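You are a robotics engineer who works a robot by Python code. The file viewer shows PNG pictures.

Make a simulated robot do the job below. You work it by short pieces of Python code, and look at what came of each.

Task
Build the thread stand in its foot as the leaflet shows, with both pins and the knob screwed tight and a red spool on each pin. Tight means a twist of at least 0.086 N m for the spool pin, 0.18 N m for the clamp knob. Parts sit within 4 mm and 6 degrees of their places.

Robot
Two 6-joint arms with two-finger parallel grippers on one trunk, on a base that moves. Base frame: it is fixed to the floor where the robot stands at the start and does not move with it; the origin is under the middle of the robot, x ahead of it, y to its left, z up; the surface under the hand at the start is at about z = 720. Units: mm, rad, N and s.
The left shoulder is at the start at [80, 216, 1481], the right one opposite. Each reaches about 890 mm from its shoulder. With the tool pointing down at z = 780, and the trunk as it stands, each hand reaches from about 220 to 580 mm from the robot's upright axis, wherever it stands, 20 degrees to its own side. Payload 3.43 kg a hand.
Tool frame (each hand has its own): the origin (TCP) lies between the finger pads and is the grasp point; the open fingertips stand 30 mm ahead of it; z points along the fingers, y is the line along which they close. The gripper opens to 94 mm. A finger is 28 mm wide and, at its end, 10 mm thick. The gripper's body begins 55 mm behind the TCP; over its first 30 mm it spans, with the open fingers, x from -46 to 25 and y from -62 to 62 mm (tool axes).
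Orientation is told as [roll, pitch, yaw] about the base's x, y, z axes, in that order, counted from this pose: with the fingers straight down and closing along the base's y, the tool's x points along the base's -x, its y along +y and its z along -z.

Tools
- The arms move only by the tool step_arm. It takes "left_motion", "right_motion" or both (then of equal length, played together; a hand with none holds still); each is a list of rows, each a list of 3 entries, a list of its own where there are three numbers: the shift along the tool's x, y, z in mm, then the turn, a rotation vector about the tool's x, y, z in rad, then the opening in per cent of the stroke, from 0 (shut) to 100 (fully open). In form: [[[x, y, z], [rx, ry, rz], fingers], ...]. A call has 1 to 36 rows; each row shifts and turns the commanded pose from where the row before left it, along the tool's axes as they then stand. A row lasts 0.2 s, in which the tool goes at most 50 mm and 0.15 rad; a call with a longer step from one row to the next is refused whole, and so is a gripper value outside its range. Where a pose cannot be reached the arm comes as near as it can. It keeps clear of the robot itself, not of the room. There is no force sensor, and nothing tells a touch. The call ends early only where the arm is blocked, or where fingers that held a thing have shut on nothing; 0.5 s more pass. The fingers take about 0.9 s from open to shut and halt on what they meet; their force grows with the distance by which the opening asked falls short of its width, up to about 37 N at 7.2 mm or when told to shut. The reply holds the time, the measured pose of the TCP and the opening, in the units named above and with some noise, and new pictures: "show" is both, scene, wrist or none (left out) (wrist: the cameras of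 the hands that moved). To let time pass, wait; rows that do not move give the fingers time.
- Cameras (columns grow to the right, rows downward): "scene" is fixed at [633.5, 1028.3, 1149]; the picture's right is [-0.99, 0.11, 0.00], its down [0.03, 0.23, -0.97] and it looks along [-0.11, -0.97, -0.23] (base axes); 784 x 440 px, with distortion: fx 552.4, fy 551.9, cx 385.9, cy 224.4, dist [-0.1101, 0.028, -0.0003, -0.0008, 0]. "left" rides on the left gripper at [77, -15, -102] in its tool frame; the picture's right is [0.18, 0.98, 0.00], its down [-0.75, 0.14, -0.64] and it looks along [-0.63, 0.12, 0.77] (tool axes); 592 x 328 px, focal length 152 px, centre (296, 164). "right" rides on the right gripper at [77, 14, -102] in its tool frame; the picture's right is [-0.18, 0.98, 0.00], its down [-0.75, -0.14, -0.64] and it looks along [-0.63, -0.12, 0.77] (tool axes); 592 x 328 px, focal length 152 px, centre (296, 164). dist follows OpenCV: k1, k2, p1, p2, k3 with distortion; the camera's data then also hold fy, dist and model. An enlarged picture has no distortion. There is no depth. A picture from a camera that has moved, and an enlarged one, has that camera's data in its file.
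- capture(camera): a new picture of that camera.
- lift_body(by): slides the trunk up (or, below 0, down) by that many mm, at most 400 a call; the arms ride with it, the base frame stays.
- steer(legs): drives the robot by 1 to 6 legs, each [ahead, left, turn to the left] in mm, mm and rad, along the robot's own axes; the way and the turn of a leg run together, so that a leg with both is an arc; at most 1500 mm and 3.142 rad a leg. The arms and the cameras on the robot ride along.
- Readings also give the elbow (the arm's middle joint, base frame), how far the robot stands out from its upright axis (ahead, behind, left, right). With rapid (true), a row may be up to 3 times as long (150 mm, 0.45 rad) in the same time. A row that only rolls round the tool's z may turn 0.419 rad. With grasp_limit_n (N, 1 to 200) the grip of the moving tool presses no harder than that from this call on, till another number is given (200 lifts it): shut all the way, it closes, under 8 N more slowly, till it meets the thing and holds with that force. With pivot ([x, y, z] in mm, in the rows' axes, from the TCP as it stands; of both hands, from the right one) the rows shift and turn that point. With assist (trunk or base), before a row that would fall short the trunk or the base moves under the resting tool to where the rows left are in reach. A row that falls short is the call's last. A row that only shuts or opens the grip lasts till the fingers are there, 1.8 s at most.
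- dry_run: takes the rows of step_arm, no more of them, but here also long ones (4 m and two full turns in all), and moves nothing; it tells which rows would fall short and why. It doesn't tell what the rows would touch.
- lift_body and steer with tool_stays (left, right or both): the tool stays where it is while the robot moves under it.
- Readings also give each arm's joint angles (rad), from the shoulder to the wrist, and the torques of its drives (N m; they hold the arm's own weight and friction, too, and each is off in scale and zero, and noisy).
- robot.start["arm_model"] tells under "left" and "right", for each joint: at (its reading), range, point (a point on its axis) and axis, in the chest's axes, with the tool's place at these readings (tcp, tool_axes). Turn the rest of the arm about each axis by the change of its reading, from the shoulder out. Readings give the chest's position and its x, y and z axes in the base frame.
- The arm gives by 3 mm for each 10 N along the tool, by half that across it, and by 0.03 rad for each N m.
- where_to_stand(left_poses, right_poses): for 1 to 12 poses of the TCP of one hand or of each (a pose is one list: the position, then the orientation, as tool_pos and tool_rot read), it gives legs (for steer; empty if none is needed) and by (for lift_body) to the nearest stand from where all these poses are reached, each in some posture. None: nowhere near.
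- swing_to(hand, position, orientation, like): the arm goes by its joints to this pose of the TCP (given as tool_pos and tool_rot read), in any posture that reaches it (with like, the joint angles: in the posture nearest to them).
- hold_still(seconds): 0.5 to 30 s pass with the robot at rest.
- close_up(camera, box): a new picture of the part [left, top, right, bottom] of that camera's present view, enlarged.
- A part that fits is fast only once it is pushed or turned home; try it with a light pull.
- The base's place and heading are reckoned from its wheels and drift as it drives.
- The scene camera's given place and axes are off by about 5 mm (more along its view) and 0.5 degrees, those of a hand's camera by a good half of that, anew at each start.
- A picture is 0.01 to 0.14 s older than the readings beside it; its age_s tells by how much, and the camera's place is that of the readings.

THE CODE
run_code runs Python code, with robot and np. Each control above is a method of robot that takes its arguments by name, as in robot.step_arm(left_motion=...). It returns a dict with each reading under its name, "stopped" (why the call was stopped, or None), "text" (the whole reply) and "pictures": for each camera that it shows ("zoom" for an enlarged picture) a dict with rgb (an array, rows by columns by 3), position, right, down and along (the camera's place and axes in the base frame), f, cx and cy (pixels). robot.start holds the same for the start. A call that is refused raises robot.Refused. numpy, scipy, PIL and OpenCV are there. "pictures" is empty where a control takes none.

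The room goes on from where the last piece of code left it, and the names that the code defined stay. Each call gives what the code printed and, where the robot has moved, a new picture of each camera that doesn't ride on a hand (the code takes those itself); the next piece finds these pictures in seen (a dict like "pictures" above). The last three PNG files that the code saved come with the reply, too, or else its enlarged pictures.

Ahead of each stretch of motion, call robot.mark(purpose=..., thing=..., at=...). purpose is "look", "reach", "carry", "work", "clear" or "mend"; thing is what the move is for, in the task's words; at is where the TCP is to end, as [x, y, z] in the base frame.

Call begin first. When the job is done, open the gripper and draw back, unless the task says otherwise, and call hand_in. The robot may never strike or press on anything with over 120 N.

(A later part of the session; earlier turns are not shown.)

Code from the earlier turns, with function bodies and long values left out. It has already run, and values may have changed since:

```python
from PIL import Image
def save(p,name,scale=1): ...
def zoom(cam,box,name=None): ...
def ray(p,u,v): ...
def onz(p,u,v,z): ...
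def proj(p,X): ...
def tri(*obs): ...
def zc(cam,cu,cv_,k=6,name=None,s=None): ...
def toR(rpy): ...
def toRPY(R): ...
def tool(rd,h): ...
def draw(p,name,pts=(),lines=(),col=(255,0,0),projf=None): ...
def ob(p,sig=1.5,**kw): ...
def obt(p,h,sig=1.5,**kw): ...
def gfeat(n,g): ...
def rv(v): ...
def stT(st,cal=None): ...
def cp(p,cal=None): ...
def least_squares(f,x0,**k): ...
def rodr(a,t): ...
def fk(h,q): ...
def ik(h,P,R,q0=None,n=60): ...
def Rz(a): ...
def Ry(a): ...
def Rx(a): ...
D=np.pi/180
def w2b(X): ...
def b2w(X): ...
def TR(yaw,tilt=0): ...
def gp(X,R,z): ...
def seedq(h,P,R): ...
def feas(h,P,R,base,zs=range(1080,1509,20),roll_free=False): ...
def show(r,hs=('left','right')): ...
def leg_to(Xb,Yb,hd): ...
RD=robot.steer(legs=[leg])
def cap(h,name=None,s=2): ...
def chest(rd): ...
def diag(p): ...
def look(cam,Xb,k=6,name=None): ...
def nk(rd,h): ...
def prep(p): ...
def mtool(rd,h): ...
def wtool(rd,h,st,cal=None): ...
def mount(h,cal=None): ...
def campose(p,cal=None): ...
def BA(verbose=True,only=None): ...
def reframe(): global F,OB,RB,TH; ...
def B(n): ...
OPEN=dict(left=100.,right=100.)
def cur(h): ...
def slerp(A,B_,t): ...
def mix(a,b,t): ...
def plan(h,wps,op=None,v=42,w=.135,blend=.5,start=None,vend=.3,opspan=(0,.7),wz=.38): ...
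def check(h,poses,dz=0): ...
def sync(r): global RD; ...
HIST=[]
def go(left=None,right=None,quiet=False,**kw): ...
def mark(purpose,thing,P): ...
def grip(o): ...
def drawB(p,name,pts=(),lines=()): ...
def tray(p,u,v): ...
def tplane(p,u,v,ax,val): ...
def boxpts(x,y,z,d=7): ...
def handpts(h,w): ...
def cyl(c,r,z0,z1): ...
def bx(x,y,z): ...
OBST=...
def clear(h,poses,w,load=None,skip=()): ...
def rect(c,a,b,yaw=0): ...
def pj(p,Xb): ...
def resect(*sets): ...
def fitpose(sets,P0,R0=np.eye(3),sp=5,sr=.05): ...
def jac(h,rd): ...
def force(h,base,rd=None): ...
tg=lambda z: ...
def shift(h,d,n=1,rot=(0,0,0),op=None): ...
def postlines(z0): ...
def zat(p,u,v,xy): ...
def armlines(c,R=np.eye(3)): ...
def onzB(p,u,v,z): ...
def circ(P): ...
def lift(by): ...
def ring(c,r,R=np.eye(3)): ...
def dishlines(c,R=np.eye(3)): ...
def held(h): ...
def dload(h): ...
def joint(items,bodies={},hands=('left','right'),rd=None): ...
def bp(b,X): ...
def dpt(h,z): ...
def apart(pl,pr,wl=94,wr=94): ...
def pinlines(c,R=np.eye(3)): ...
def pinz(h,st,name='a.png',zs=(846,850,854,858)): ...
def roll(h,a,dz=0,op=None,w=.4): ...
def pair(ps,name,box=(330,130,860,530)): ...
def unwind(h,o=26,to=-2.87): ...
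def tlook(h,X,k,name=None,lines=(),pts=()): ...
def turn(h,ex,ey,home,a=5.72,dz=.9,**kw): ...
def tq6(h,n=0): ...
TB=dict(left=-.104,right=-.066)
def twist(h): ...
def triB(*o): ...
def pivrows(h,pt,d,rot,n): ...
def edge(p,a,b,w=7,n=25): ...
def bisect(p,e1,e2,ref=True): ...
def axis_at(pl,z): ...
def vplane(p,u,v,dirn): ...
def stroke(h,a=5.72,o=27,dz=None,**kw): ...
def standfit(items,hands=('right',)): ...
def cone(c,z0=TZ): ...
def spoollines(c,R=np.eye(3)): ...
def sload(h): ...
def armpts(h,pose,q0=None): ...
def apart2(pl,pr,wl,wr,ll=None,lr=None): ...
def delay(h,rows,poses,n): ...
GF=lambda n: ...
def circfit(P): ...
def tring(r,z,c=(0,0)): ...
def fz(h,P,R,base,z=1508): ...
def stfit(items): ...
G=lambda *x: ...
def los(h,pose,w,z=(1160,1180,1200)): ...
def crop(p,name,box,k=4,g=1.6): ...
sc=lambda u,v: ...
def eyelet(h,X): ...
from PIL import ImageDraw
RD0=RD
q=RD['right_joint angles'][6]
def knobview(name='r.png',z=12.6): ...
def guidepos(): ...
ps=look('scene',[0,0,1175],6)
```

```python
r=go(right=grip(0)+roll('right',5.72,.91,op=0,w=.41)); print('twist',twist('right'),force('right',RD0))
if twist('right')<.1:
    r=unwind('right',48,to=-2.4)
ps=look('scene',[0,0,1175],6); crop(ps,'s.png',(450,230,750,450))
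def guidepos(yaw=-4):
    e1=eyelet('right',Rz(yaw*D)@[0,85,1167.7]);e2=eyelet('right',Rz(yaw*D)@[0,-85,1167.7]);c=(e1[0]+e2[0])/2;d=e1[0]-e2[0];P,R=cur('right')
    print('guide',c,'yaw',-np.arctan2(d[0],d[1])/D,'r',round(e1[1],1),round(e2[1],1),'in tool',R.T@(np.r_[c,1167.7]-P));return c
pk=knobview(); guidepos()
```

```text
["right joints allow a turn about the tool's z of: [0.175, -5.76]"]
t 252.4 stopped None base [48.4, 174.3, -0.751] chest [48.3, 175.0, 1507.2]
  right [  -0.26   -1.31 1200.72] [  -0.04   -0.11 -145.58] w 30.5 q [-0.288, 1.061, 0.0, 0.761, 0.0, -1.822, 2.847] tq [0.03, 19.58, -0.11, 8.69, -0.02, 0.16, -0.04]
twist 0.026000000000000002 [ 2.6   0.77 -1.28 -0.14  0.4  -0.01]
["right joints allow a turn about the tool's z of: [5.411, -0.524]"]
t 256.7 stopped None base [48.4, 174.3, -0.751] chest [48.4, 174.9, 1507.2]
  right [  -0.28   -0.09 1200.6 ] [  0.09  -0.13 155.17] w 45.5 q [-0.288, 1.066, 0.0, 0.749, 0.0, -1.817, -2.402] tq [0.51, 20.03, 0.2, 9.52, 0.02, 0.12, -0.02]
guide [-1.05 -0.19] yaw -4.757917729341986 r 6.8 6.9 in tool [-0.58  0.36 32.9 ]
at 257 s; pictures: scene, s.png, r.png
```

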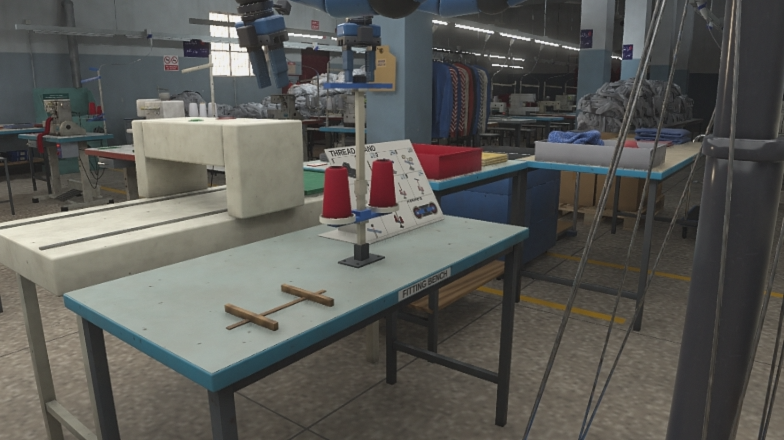

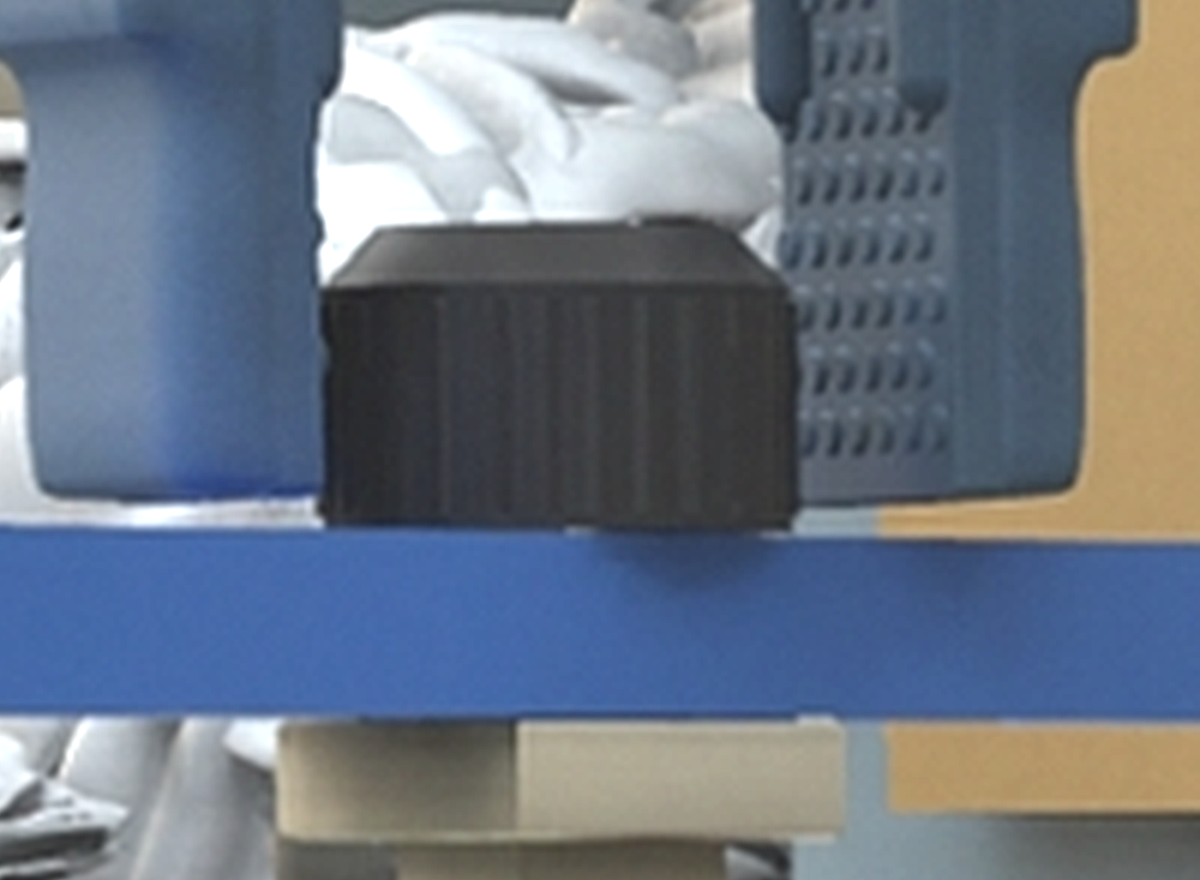

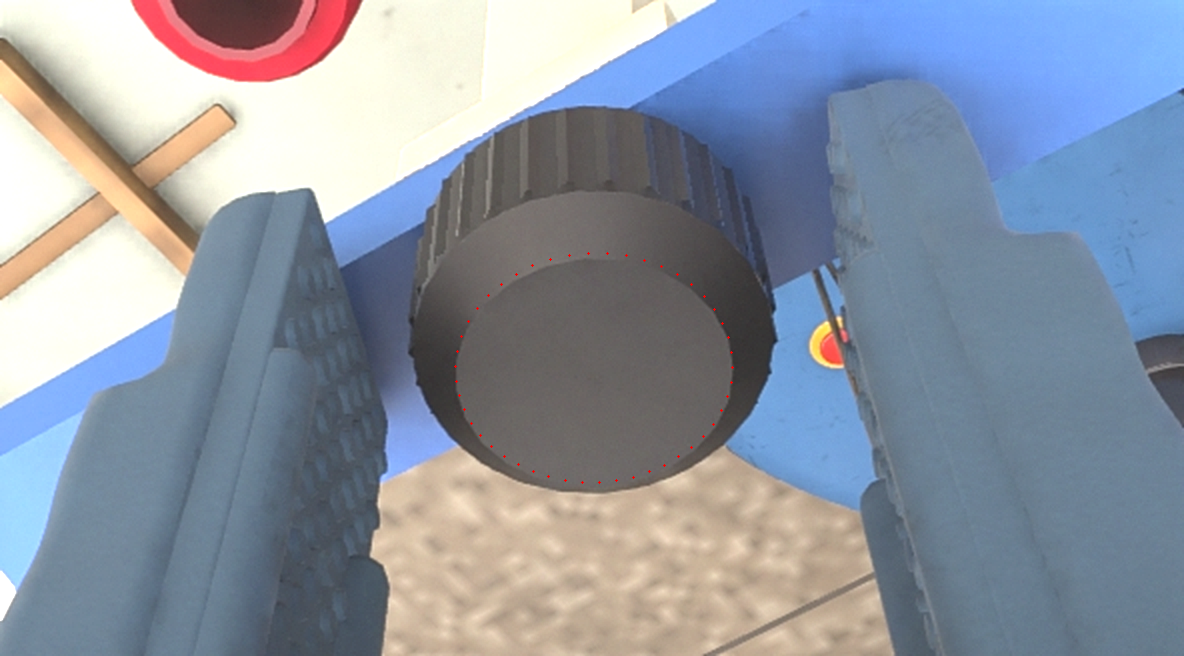

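```python
prev=None
for i,r in enumerate(HIST):
    if prev is not None:
        for h in('left','right'):
            dq=np.array(r[h+'_joint angles'])-prev[h+'_joint angles']
            if abs(dq[6])>.02 and np.abs(dq[:6]).max()<.04: print(i,h,r[h+'_joint angles'][6],round(dq[6],2),'tw',round((r[h+'_joint torques'][6]-TB[h])*(1 if h=='right' else -1),3))
    prev=r
```

```text
5 left 1.203 0.03 tw -0.184
6 left 1.18 -0.02 tw 0.156
34 right 2.786 5.59 tw 0.006
35 right 2.854 0.07 tw 0.016
36 right -2.871 -5.72 tw 0.026
37 right 2.847 5.72 tw -0.024
38 right -2.873 -5.72 tw -0.034
39 right 2.85 5.72 tw 0.026
40 right -2.875 -5.72 tw -0.024
41 right -1.068 1.81 tw -0.004
42 right 0.222 1.29 tw 0.066
43 right 1.524 1.3 tw 0.166
44 right 1.927 0.4 tw 0.136
49 left 2.508 -0.35 tw 0.006
54 left -2.84 -5.35 tw 0.006
58 left -0.525 2.33 tw 0.196
59 left -0.958 -0.43 tw 0.206
60 left -0.93 0.03 tw 0.036
90 right 2.84 5.67 tw 0.016
92 right -2.869 -5.72 tw 0.006
93 right 2.852 5.72 tw 0.016
94 right -2.876 -5.73 tw 0.046
95 right 2.847 5.72 tw 0.026
96 right -2.402 -5.25 tw 0.046
at 257 s; pictures: none, as the robot has not moved
```

```python
r=go(right=[[[-.5,0,-.3],[0,0,0],46]]+grip(0)+roll('right',2.1,.33,op=0,w=.41),quiet=True); tw=twist('right'); print(RD['right_joint angles'][6],round(tw,3))
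for i in range(12):
    if tw>.3 or r['stopped']: break
    a=.3 if tw<.08 else .14
    r=go(right=roll('right',a,a/2/np.pi,op=0),quiet=True); tw=twist('right'); print(RD['right_joint angles'][6],round(tw,3))
show(RD,['right'])
ps=look('scene',[0,0,1175],6); crop(ps,'s.png',(450,230,750,450))
pk=knobview(); pr=cap('right','r2.png')
```

```text
["right joints allow a turn about the tool's z of: [3.316, -2.618]"]
-0.297 0.066
["right joints allow a turn about the tool's z of: [2.967, -2.967]"]
-0.003 0.146
["right joints allow a turn about the tool's z of: [2.793, -3.142]"]
0.133 0.176
["right joints allow a turn about the tool's z of: [2.618, -3.142]"]
0.271 0.336
t 261.2 stopped None base [48.4, 174.3, -0.751] chest [48.5, 175.0, 1507.2]
  right [  -0.53    0.07 1200.49] [ 0.35 -0.    2.  ] w 30.1 q [-0.286, 1.056, 0.0, 0.77, 0.005, -1.824, 0.271] tq [1.28, 18.86, 0.17, 8.97, -0.01, -0.04, 0.27]
at 261 s; pictures: scene, s.png, r.png, r2.png
```

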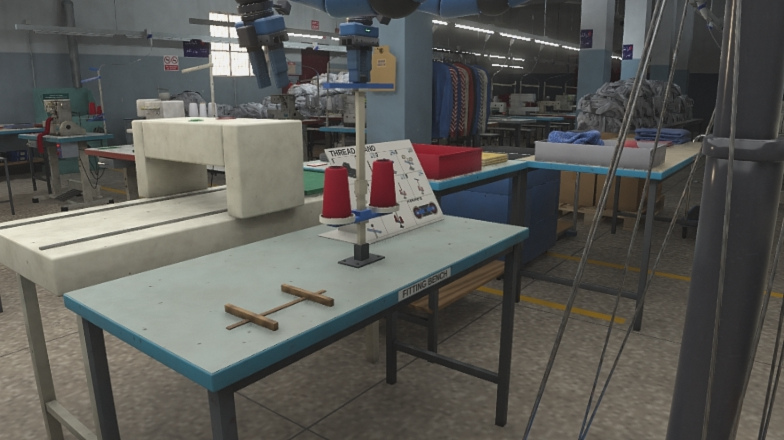

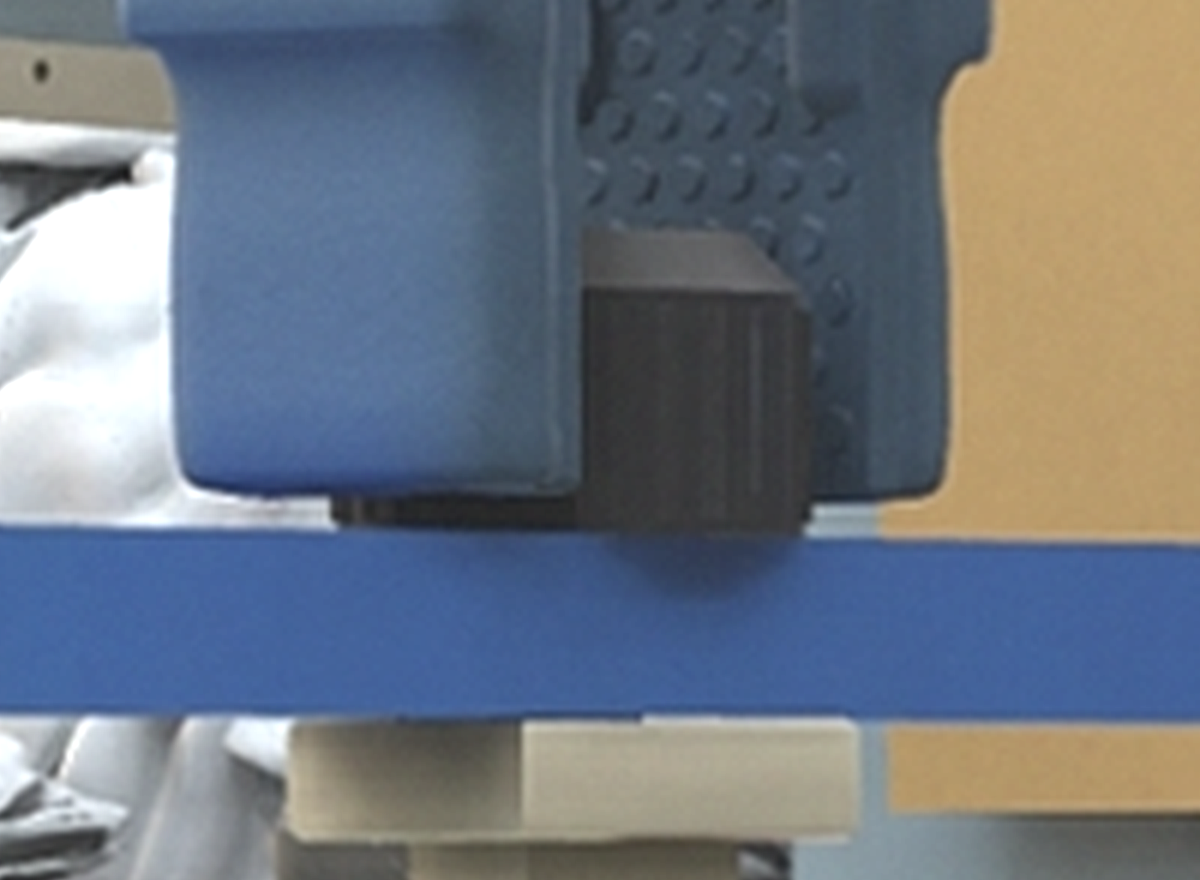

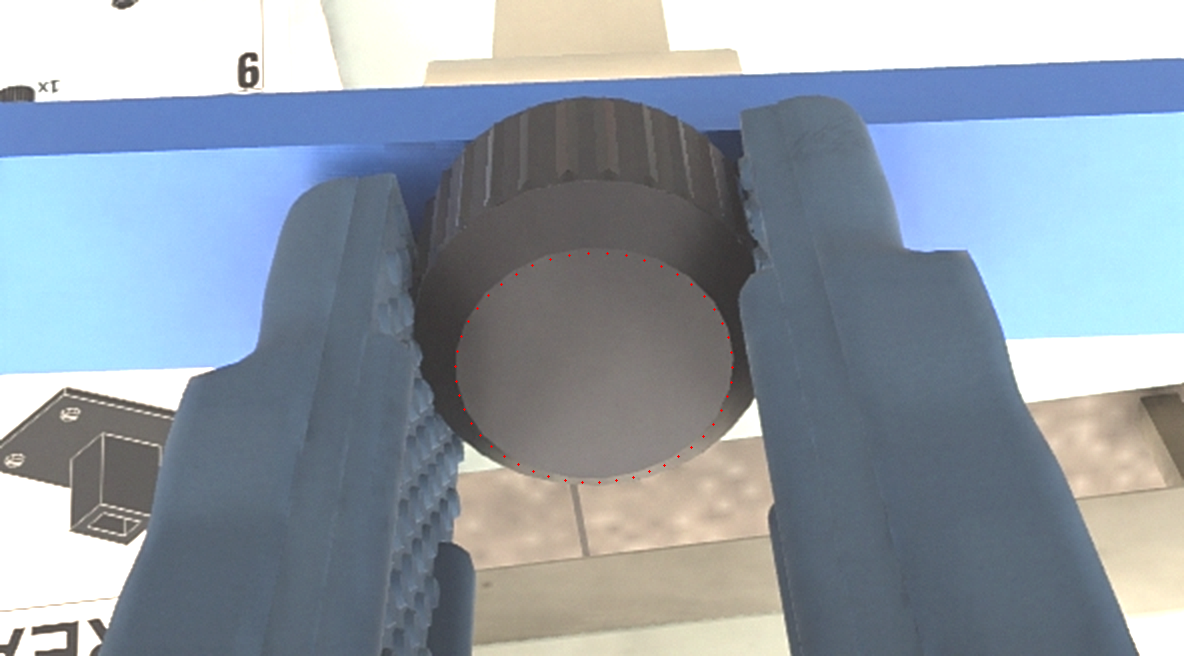

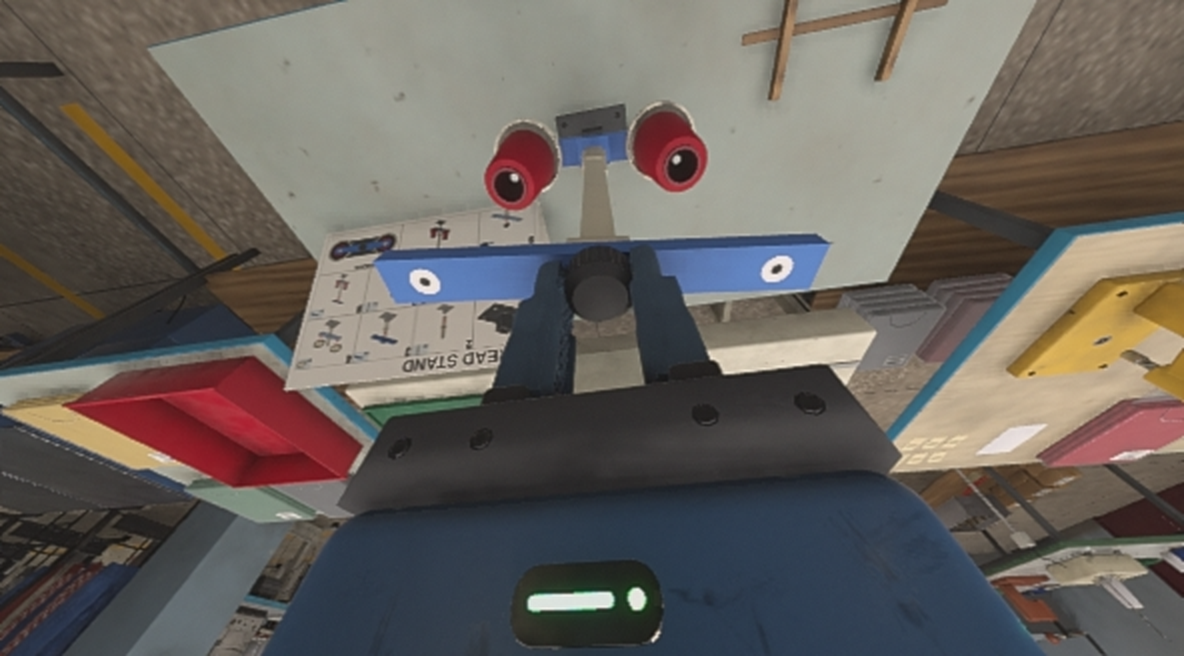

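```python
v,m=tq6('right',2); print(np.array(v)-TB['right'])
guidepos(-6)
pr=look('right',[0,0,860],4,'r.png'); ps=look('scene',[0,0,850],5,'s.png')
```

```text
[0.34 0.28 0.26]
guide [-1.12 -0.02] yaw -6.5157985578307285 r 7.0 6.9 in tool [ 0.54  0.06 32.79]
at 262 s; pictures: scene, r.png, s.png
```

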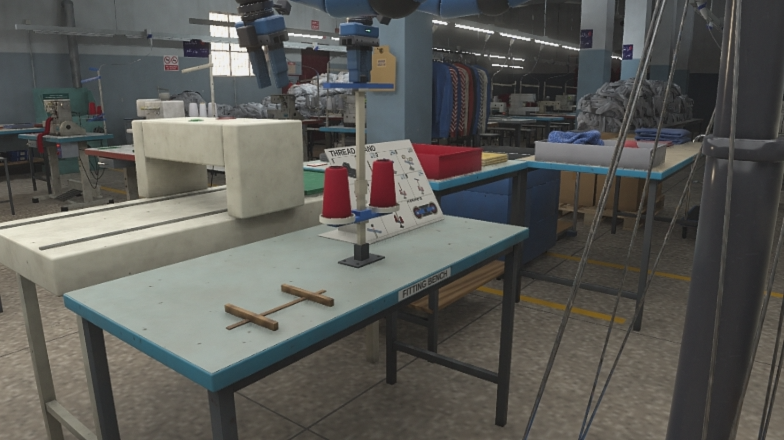

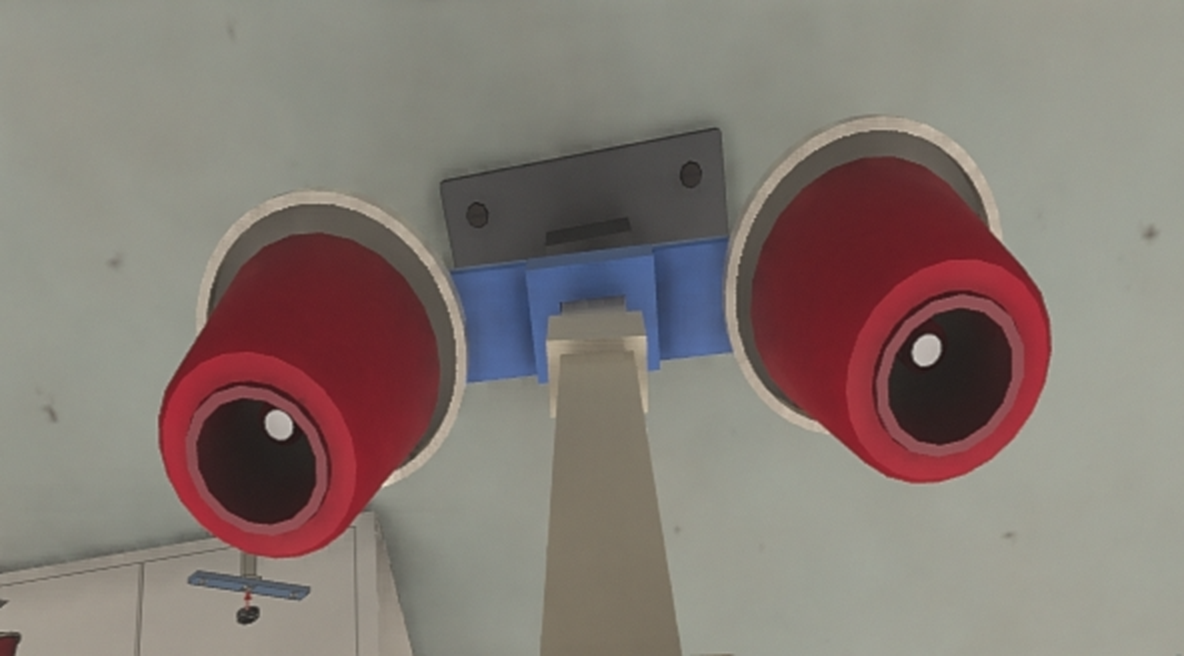

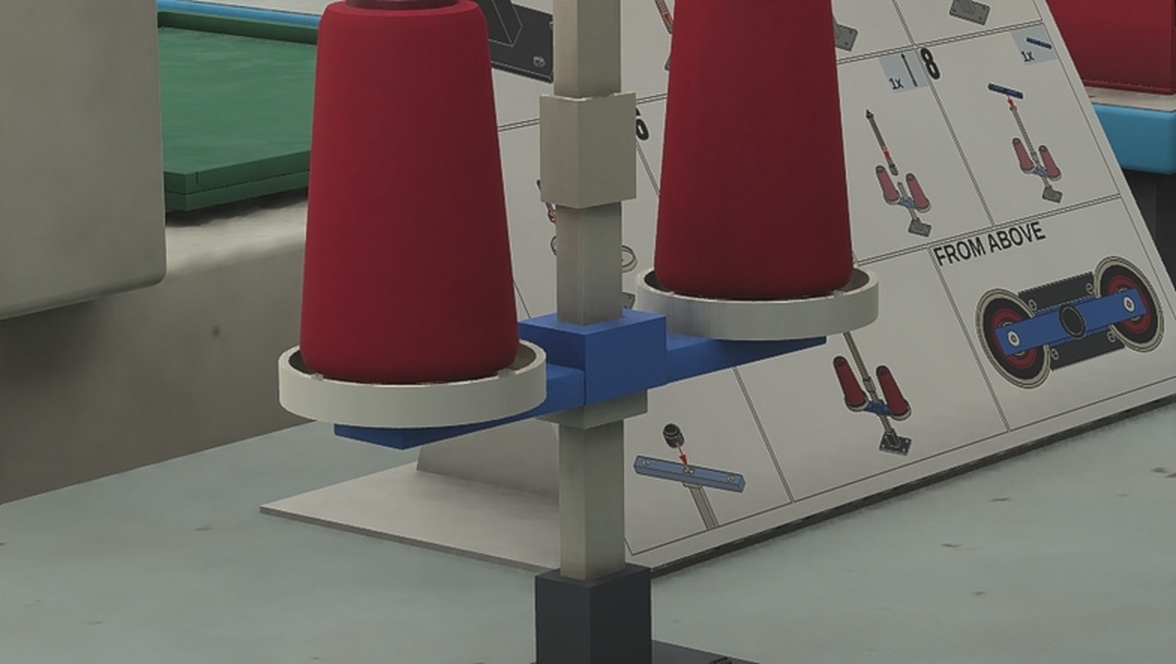

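```python
import scipy.ndimage as ni
def blob(p,X,bright,rad):
    u,v=proj(cp(p),b2w(X))/p['s'];g=p['rgb'].astype(float)[...,1];yy,xx=np.mgrid[:g.shape[0],:g.shape[1]];w=np.hypot(xx+.5-u,yy+.5-v)<rad
    t=(g[w].max()+np.median(g[w]))/2 if bright else (np.percentile(g[w],5)+np.median(g[w]))/2
    m=w&((g>t) if bright else (g<t));lab,n=ni.label(ni.binary_fill_holes(m));l=1+np.argmax(np.bincount(lab.ravel())[1:]);m=lab==l
    return onzB(p,(xx[m].mean()+.5)*p['s'],(yy[m].mean()+.5)*p['s'],X[2])
def armyaw(name=None):
    p=look('right',[0,0,860],4,name)
    a,b=blob(p,[0,85,945],1,22),blob(p,[0,-85,945],1,22);s1,s2=blob(p,B('sB'),0,11),blob(p,B('sA'),0,11)
    y=lambda d:-np.arctan2(d[0],d[1])/D
    print('pins',a,b,'yaw',round(y(a-b),2),'| screws',s1,s2,round(y(s1-s2),2));return y(a-b)
armyaw()
mark('work','thread stand',cur('right')[0])
r=go(right=[[(cur('right')[1].T@np.array([.4,.15,0])).round(3).tolist(),[0,0,-.062],0]]*2,quiet=True); print('twist',twist('right'))
guidepos(0); armyaw('r.png'); pk=knobview('k.png')
```

```text
pins [  3.79  85.86 945.  ] [ -5.27 -84.38 945.  ] yaw -3.05 | screws [-22.69  43.52 727.96] [-22.64 -40.26 727.94] 0.03
["right joints allow a turn about the tool's z of: [2.793, -3.142]"]
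twist 0.036000000000000004
guide [-0.98 -0.85] yaw 0.05160076469653422 r 6.9 6.9 in tool [ 1.16 -0.13 31.73]
pins [  3.3   84.14 945.  ] [ -3.28 -85.75 945.  ] yaw -2.22 | screws [-21.99  41.56 727.96] [-21.92 -41.98 727.94] 0.05
at 263 s; pictures: scene, r.png, k.png
```

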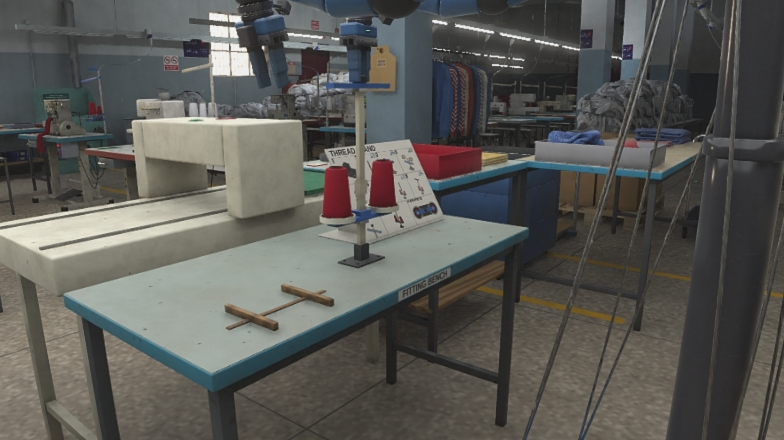

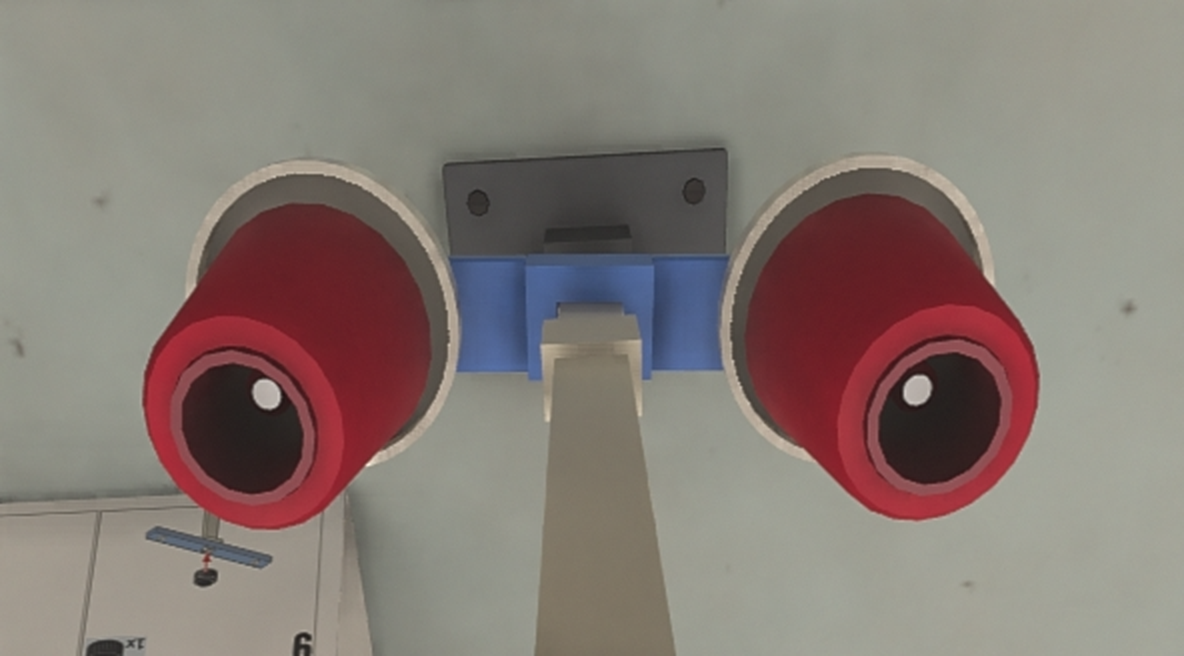

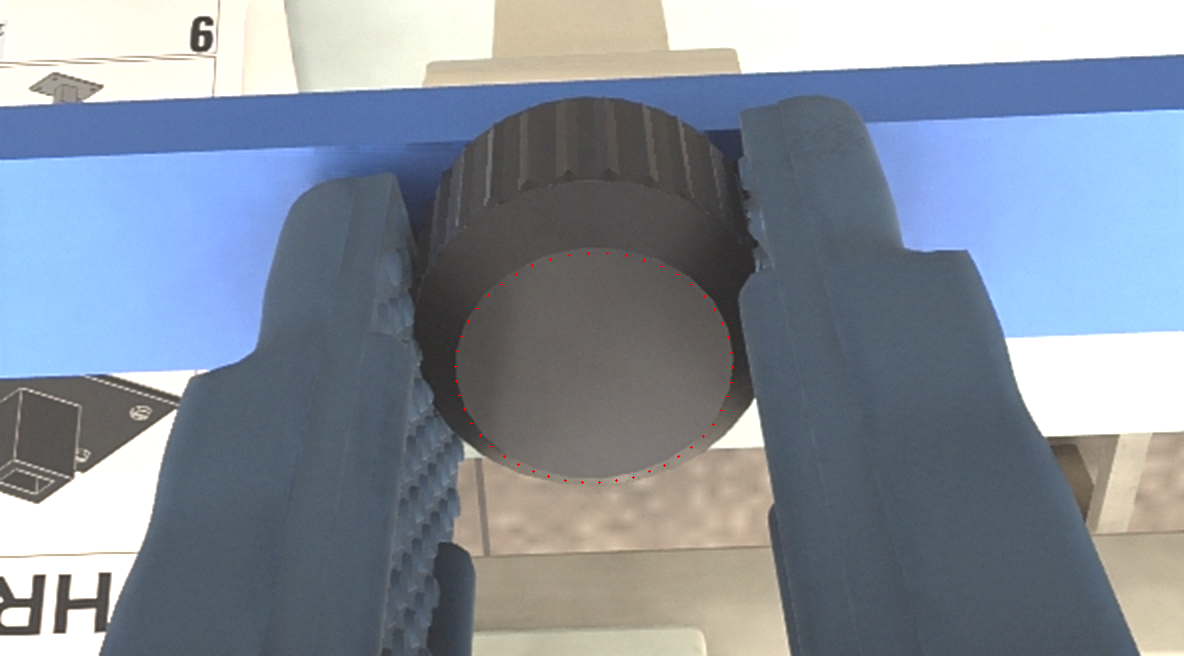

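```python
r=go(right=[[[-.3,0,0],[0,0,-.040],0]],quiet=True); print('twist',twist('right'))
guidepos(2); ya=armyaw()
r=go(right=[[[0,0,0],[0,0,.032],0]],quiet=True); print('twist',twist('right'))
guidepos(0); armyaw('r.png'); pk=knobview('k.png')
ps=look('scene',[0,0,1175],6); crop(ps,'s.png',(450,230,750,450))
```

```text
["right joints allow a turn about the tool's z of: [2.793, -2.967]"]
twist -0.044
guide [0.15 0.22] yaw 2.420887655121597 r 6.9 6.9 in tool [ 0.53 -0.03 32.8 ]
pins [ -0.29  86.09 945.  ] [ -0.24 -84.45 945.  ] yaw 0.02 | screws [-22.71  43.52 727.96] [-22.76 -40.12 727.94] -0.04
["right joints allow a turn about the tool's z of: [2.793, -3.142]"]
twist 0.076
guide [ 0.36 -0.62] yaw 0.7788308312762512 r 6.9 6.9 in tool [ 0.55 -0.09 32.79]
pins [  0.33  85.24 945.  ] [  0.44 -85.35 945.  ] yaw 0.04 | screws [-21.77  42.55 727.96] [-21.75 -41.18 727.94] 0.02
at 264 s; pictures: scene, r.png, k.png, s.png
```

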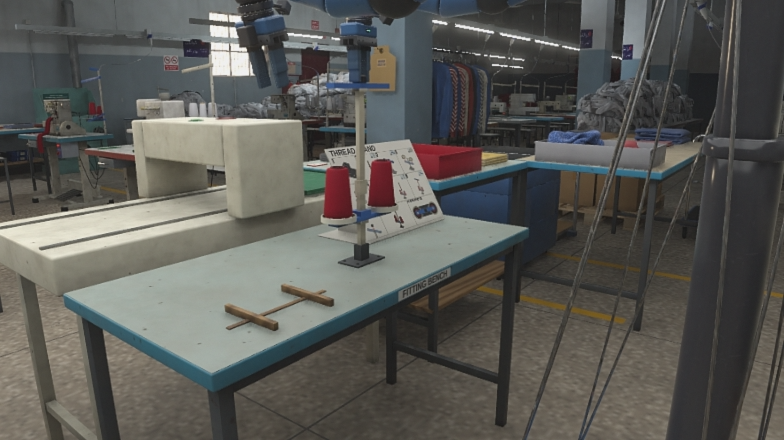

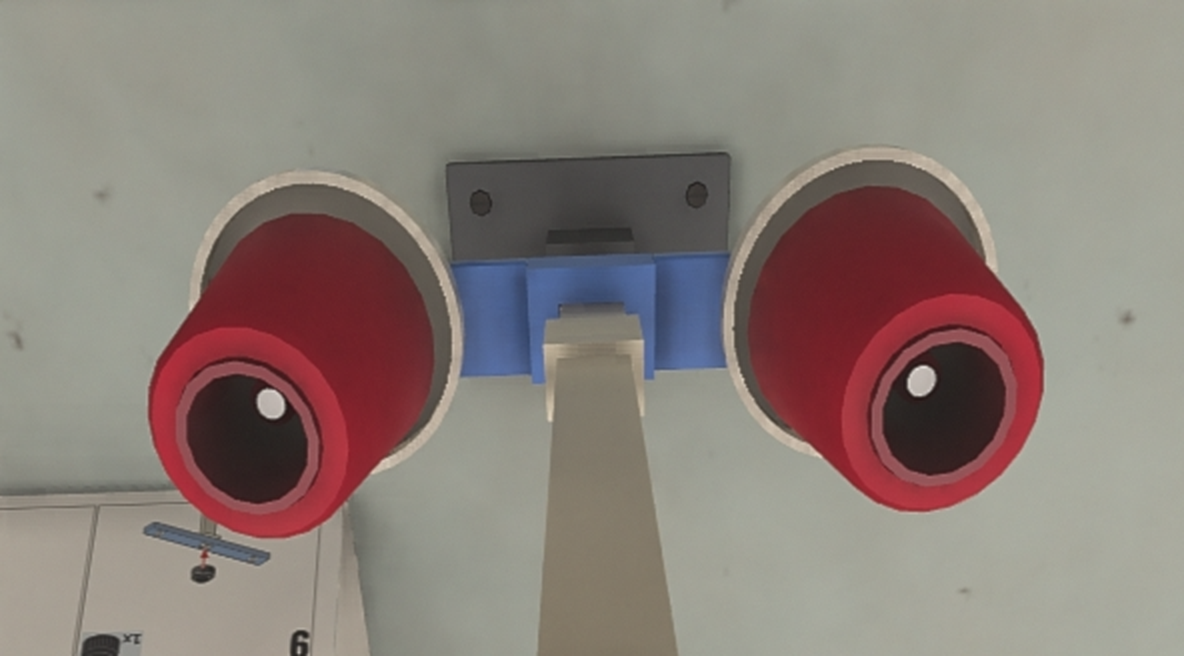

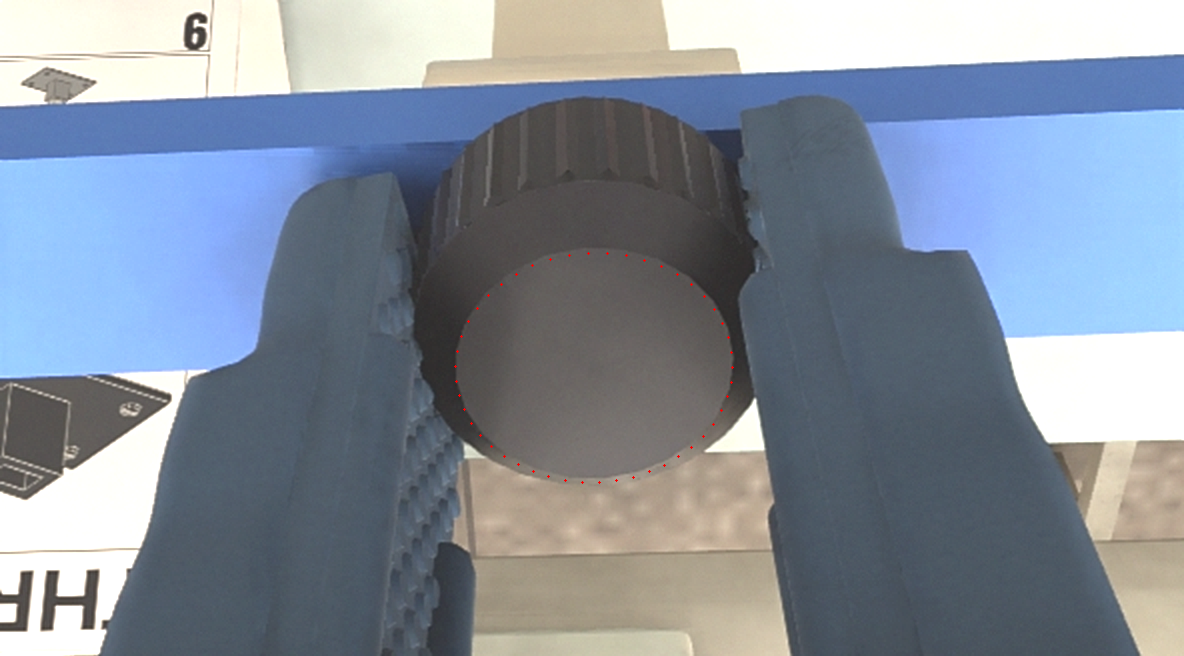

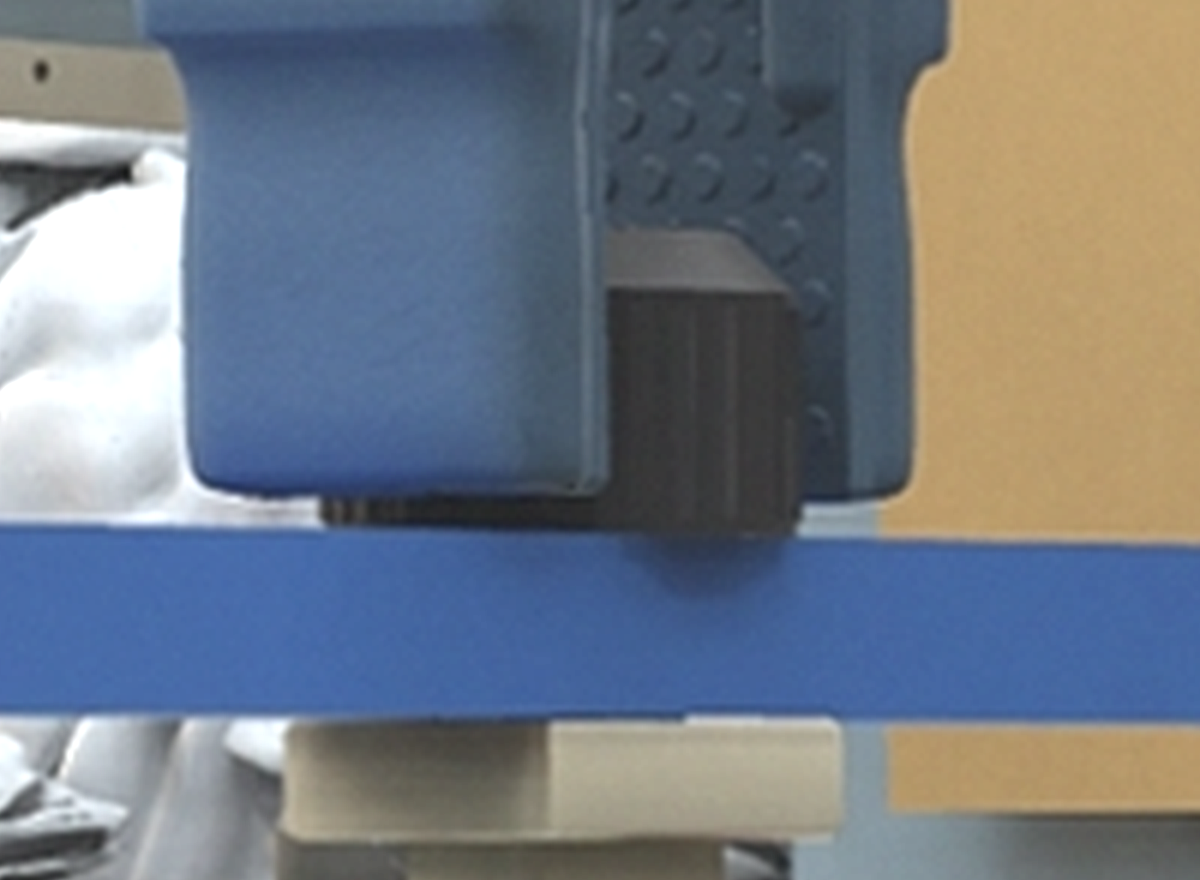

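```python
OBST['knob']=cyl([0,0],16.3,1167,1188)
P,R=cur('right'); Pe=np.array([-165,-70,1225.]); Re=TR(10,32)
o0=OPEN['right']; OPEN['right']=62
rows,poses=plan('right',[(P+[-22,-3,22],TR(9.5,8)),(Pe,Re)],op=80,blend=[(.6,.3),(.5,.5)]); OPEN['right']=o0
check('right',poses); clear('right',poses,58); apart2([cur('left')],poses,45,75)
t=robot.dry_run(right_motion=grip(62)+rows)['text']; print(t)
if t.startswith('every'):
    mark('clear','clamp knob',Pe)
    r=go(right=grip(62)+rows)
    ps=look('scene',[0,0,955],2,'s.png'); pr=look('right',[0,0,1020],1.6,'r.png'); ps2=look('scene',[0,0,1175],6,'s2.png')
```

```text
right 7 rows; margins [1.57 1.1  0.38 2.79 0.02 2.85] err 0.1 q end [-0.28  0.3   2.18 -0.07 -1.92  0.08]
clearance {'upper': (15.9, 1), 'ucol': (20.3, 0), 'guide': (4.8, 0), 'knob': (10.8, 1)}
apart [172, 174, 179, 201, 229, 256, 271, 273] forearms {}
every row is in reach
["right joints allow a turn about the tool's z of: [2.793, -2.967]"]
t 266.6 stopped None base [48.4, 174.3, -0.751] chest [48.4, 174.8, 1507.2]
  right [-165.18  -70.94 1224.33] [ -0.32 -31.7   10.17] w 75.1 q [-0.283, 0.295, 0.0, 2.185, -0.075, -1.927, 0.079] tq [-0.41, 10.97, 0.23, 7.63, -0.07, 0.41, -0.05]
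at 267 s; pictures: scene, s.png, r.png, s2.png
```

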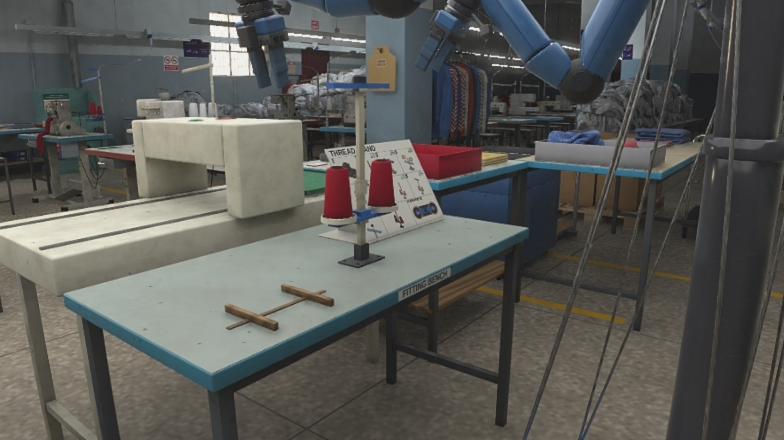

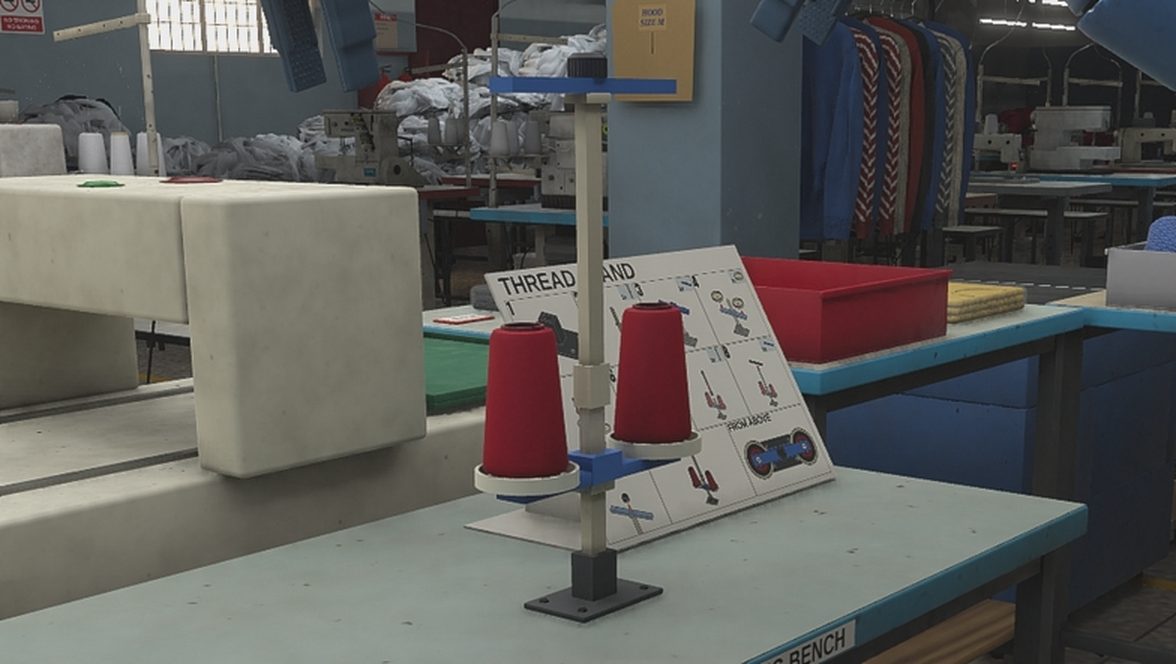

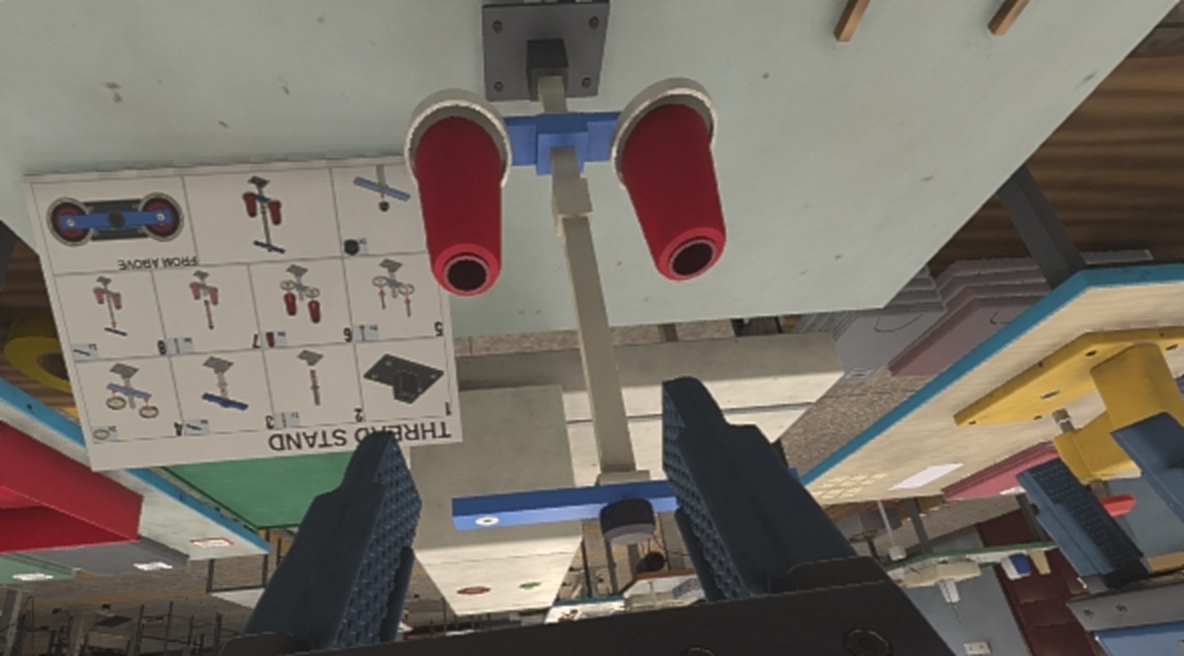

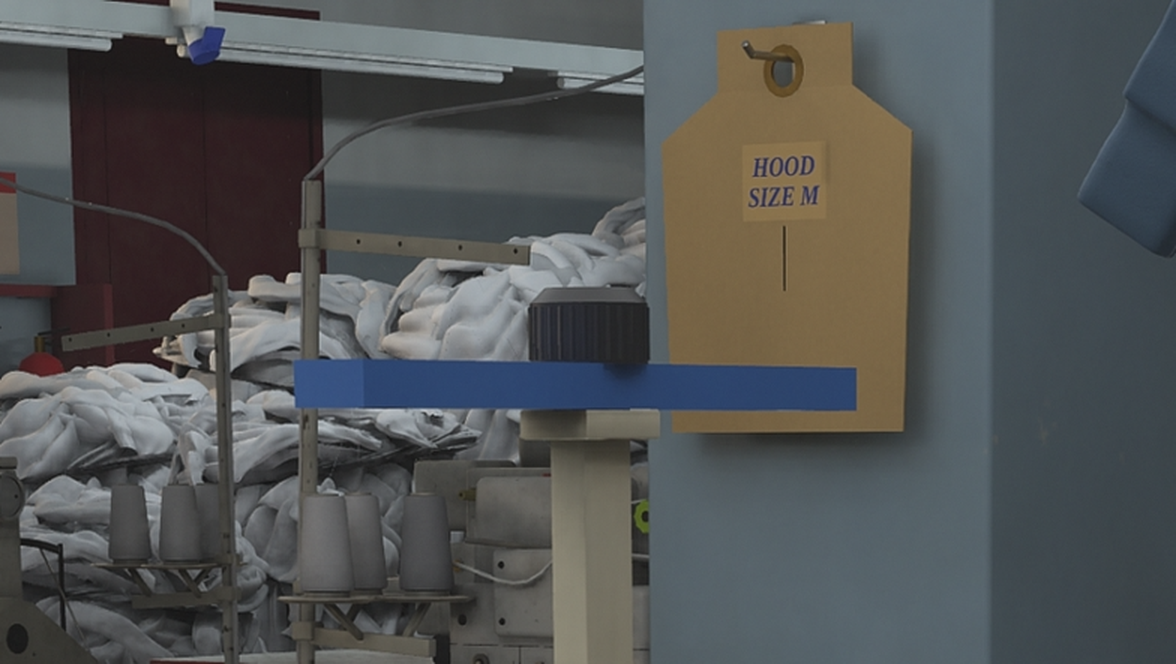

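```python
joint([(pr,None,'sA',497,25),(pr,None,'sB',593,21),(pr,None,'sD',499.5,86),(pr,None,'sC',586,83)],hands=('right',))
print('knob top');triB((pr,629,533),(ps2,589,288))
print('spool tops',onzB(pr,466,273,973),onzB(pr,693,259,973))
print('eyelet',onzB(pr,486,521,1167.7))
def lf(u,v,k,name):
    X=onzB(pr,u,v,830);p=look('right',X,k);Image.fromarray(p['rgb']).rotate(180).resize((1184,656),Image.LANCZOS).point(lambda x:min(255,int(x*1.4))).save(name)
lf(250,215,4.5,'a.png'); lf(190,305,6,'b.png')
p=look('scene',[0,0,860],4.5); drawB(p,'s.png',[],list(spoollines([0,85,845.6]))+list(spoollines([0,-85,845.6])))
```

```text
res [ 0.2  0.6  0.5  0.8 -0.6  0.2  0.4 -0.6]
right [ 0.91 -0.35  0.53 -1.23 -3.26  0.06]
knob top
[  -0.22   -0.83 1185.95] [1.73, 1.73]
spool tops [  1.58 -86.36 973.  ] [  2.13  85.01 973.  ]
eyelet [   2.21  -86.4  1167.7 ]
at 267 s; pictures: a.png, b.png, s.png
```

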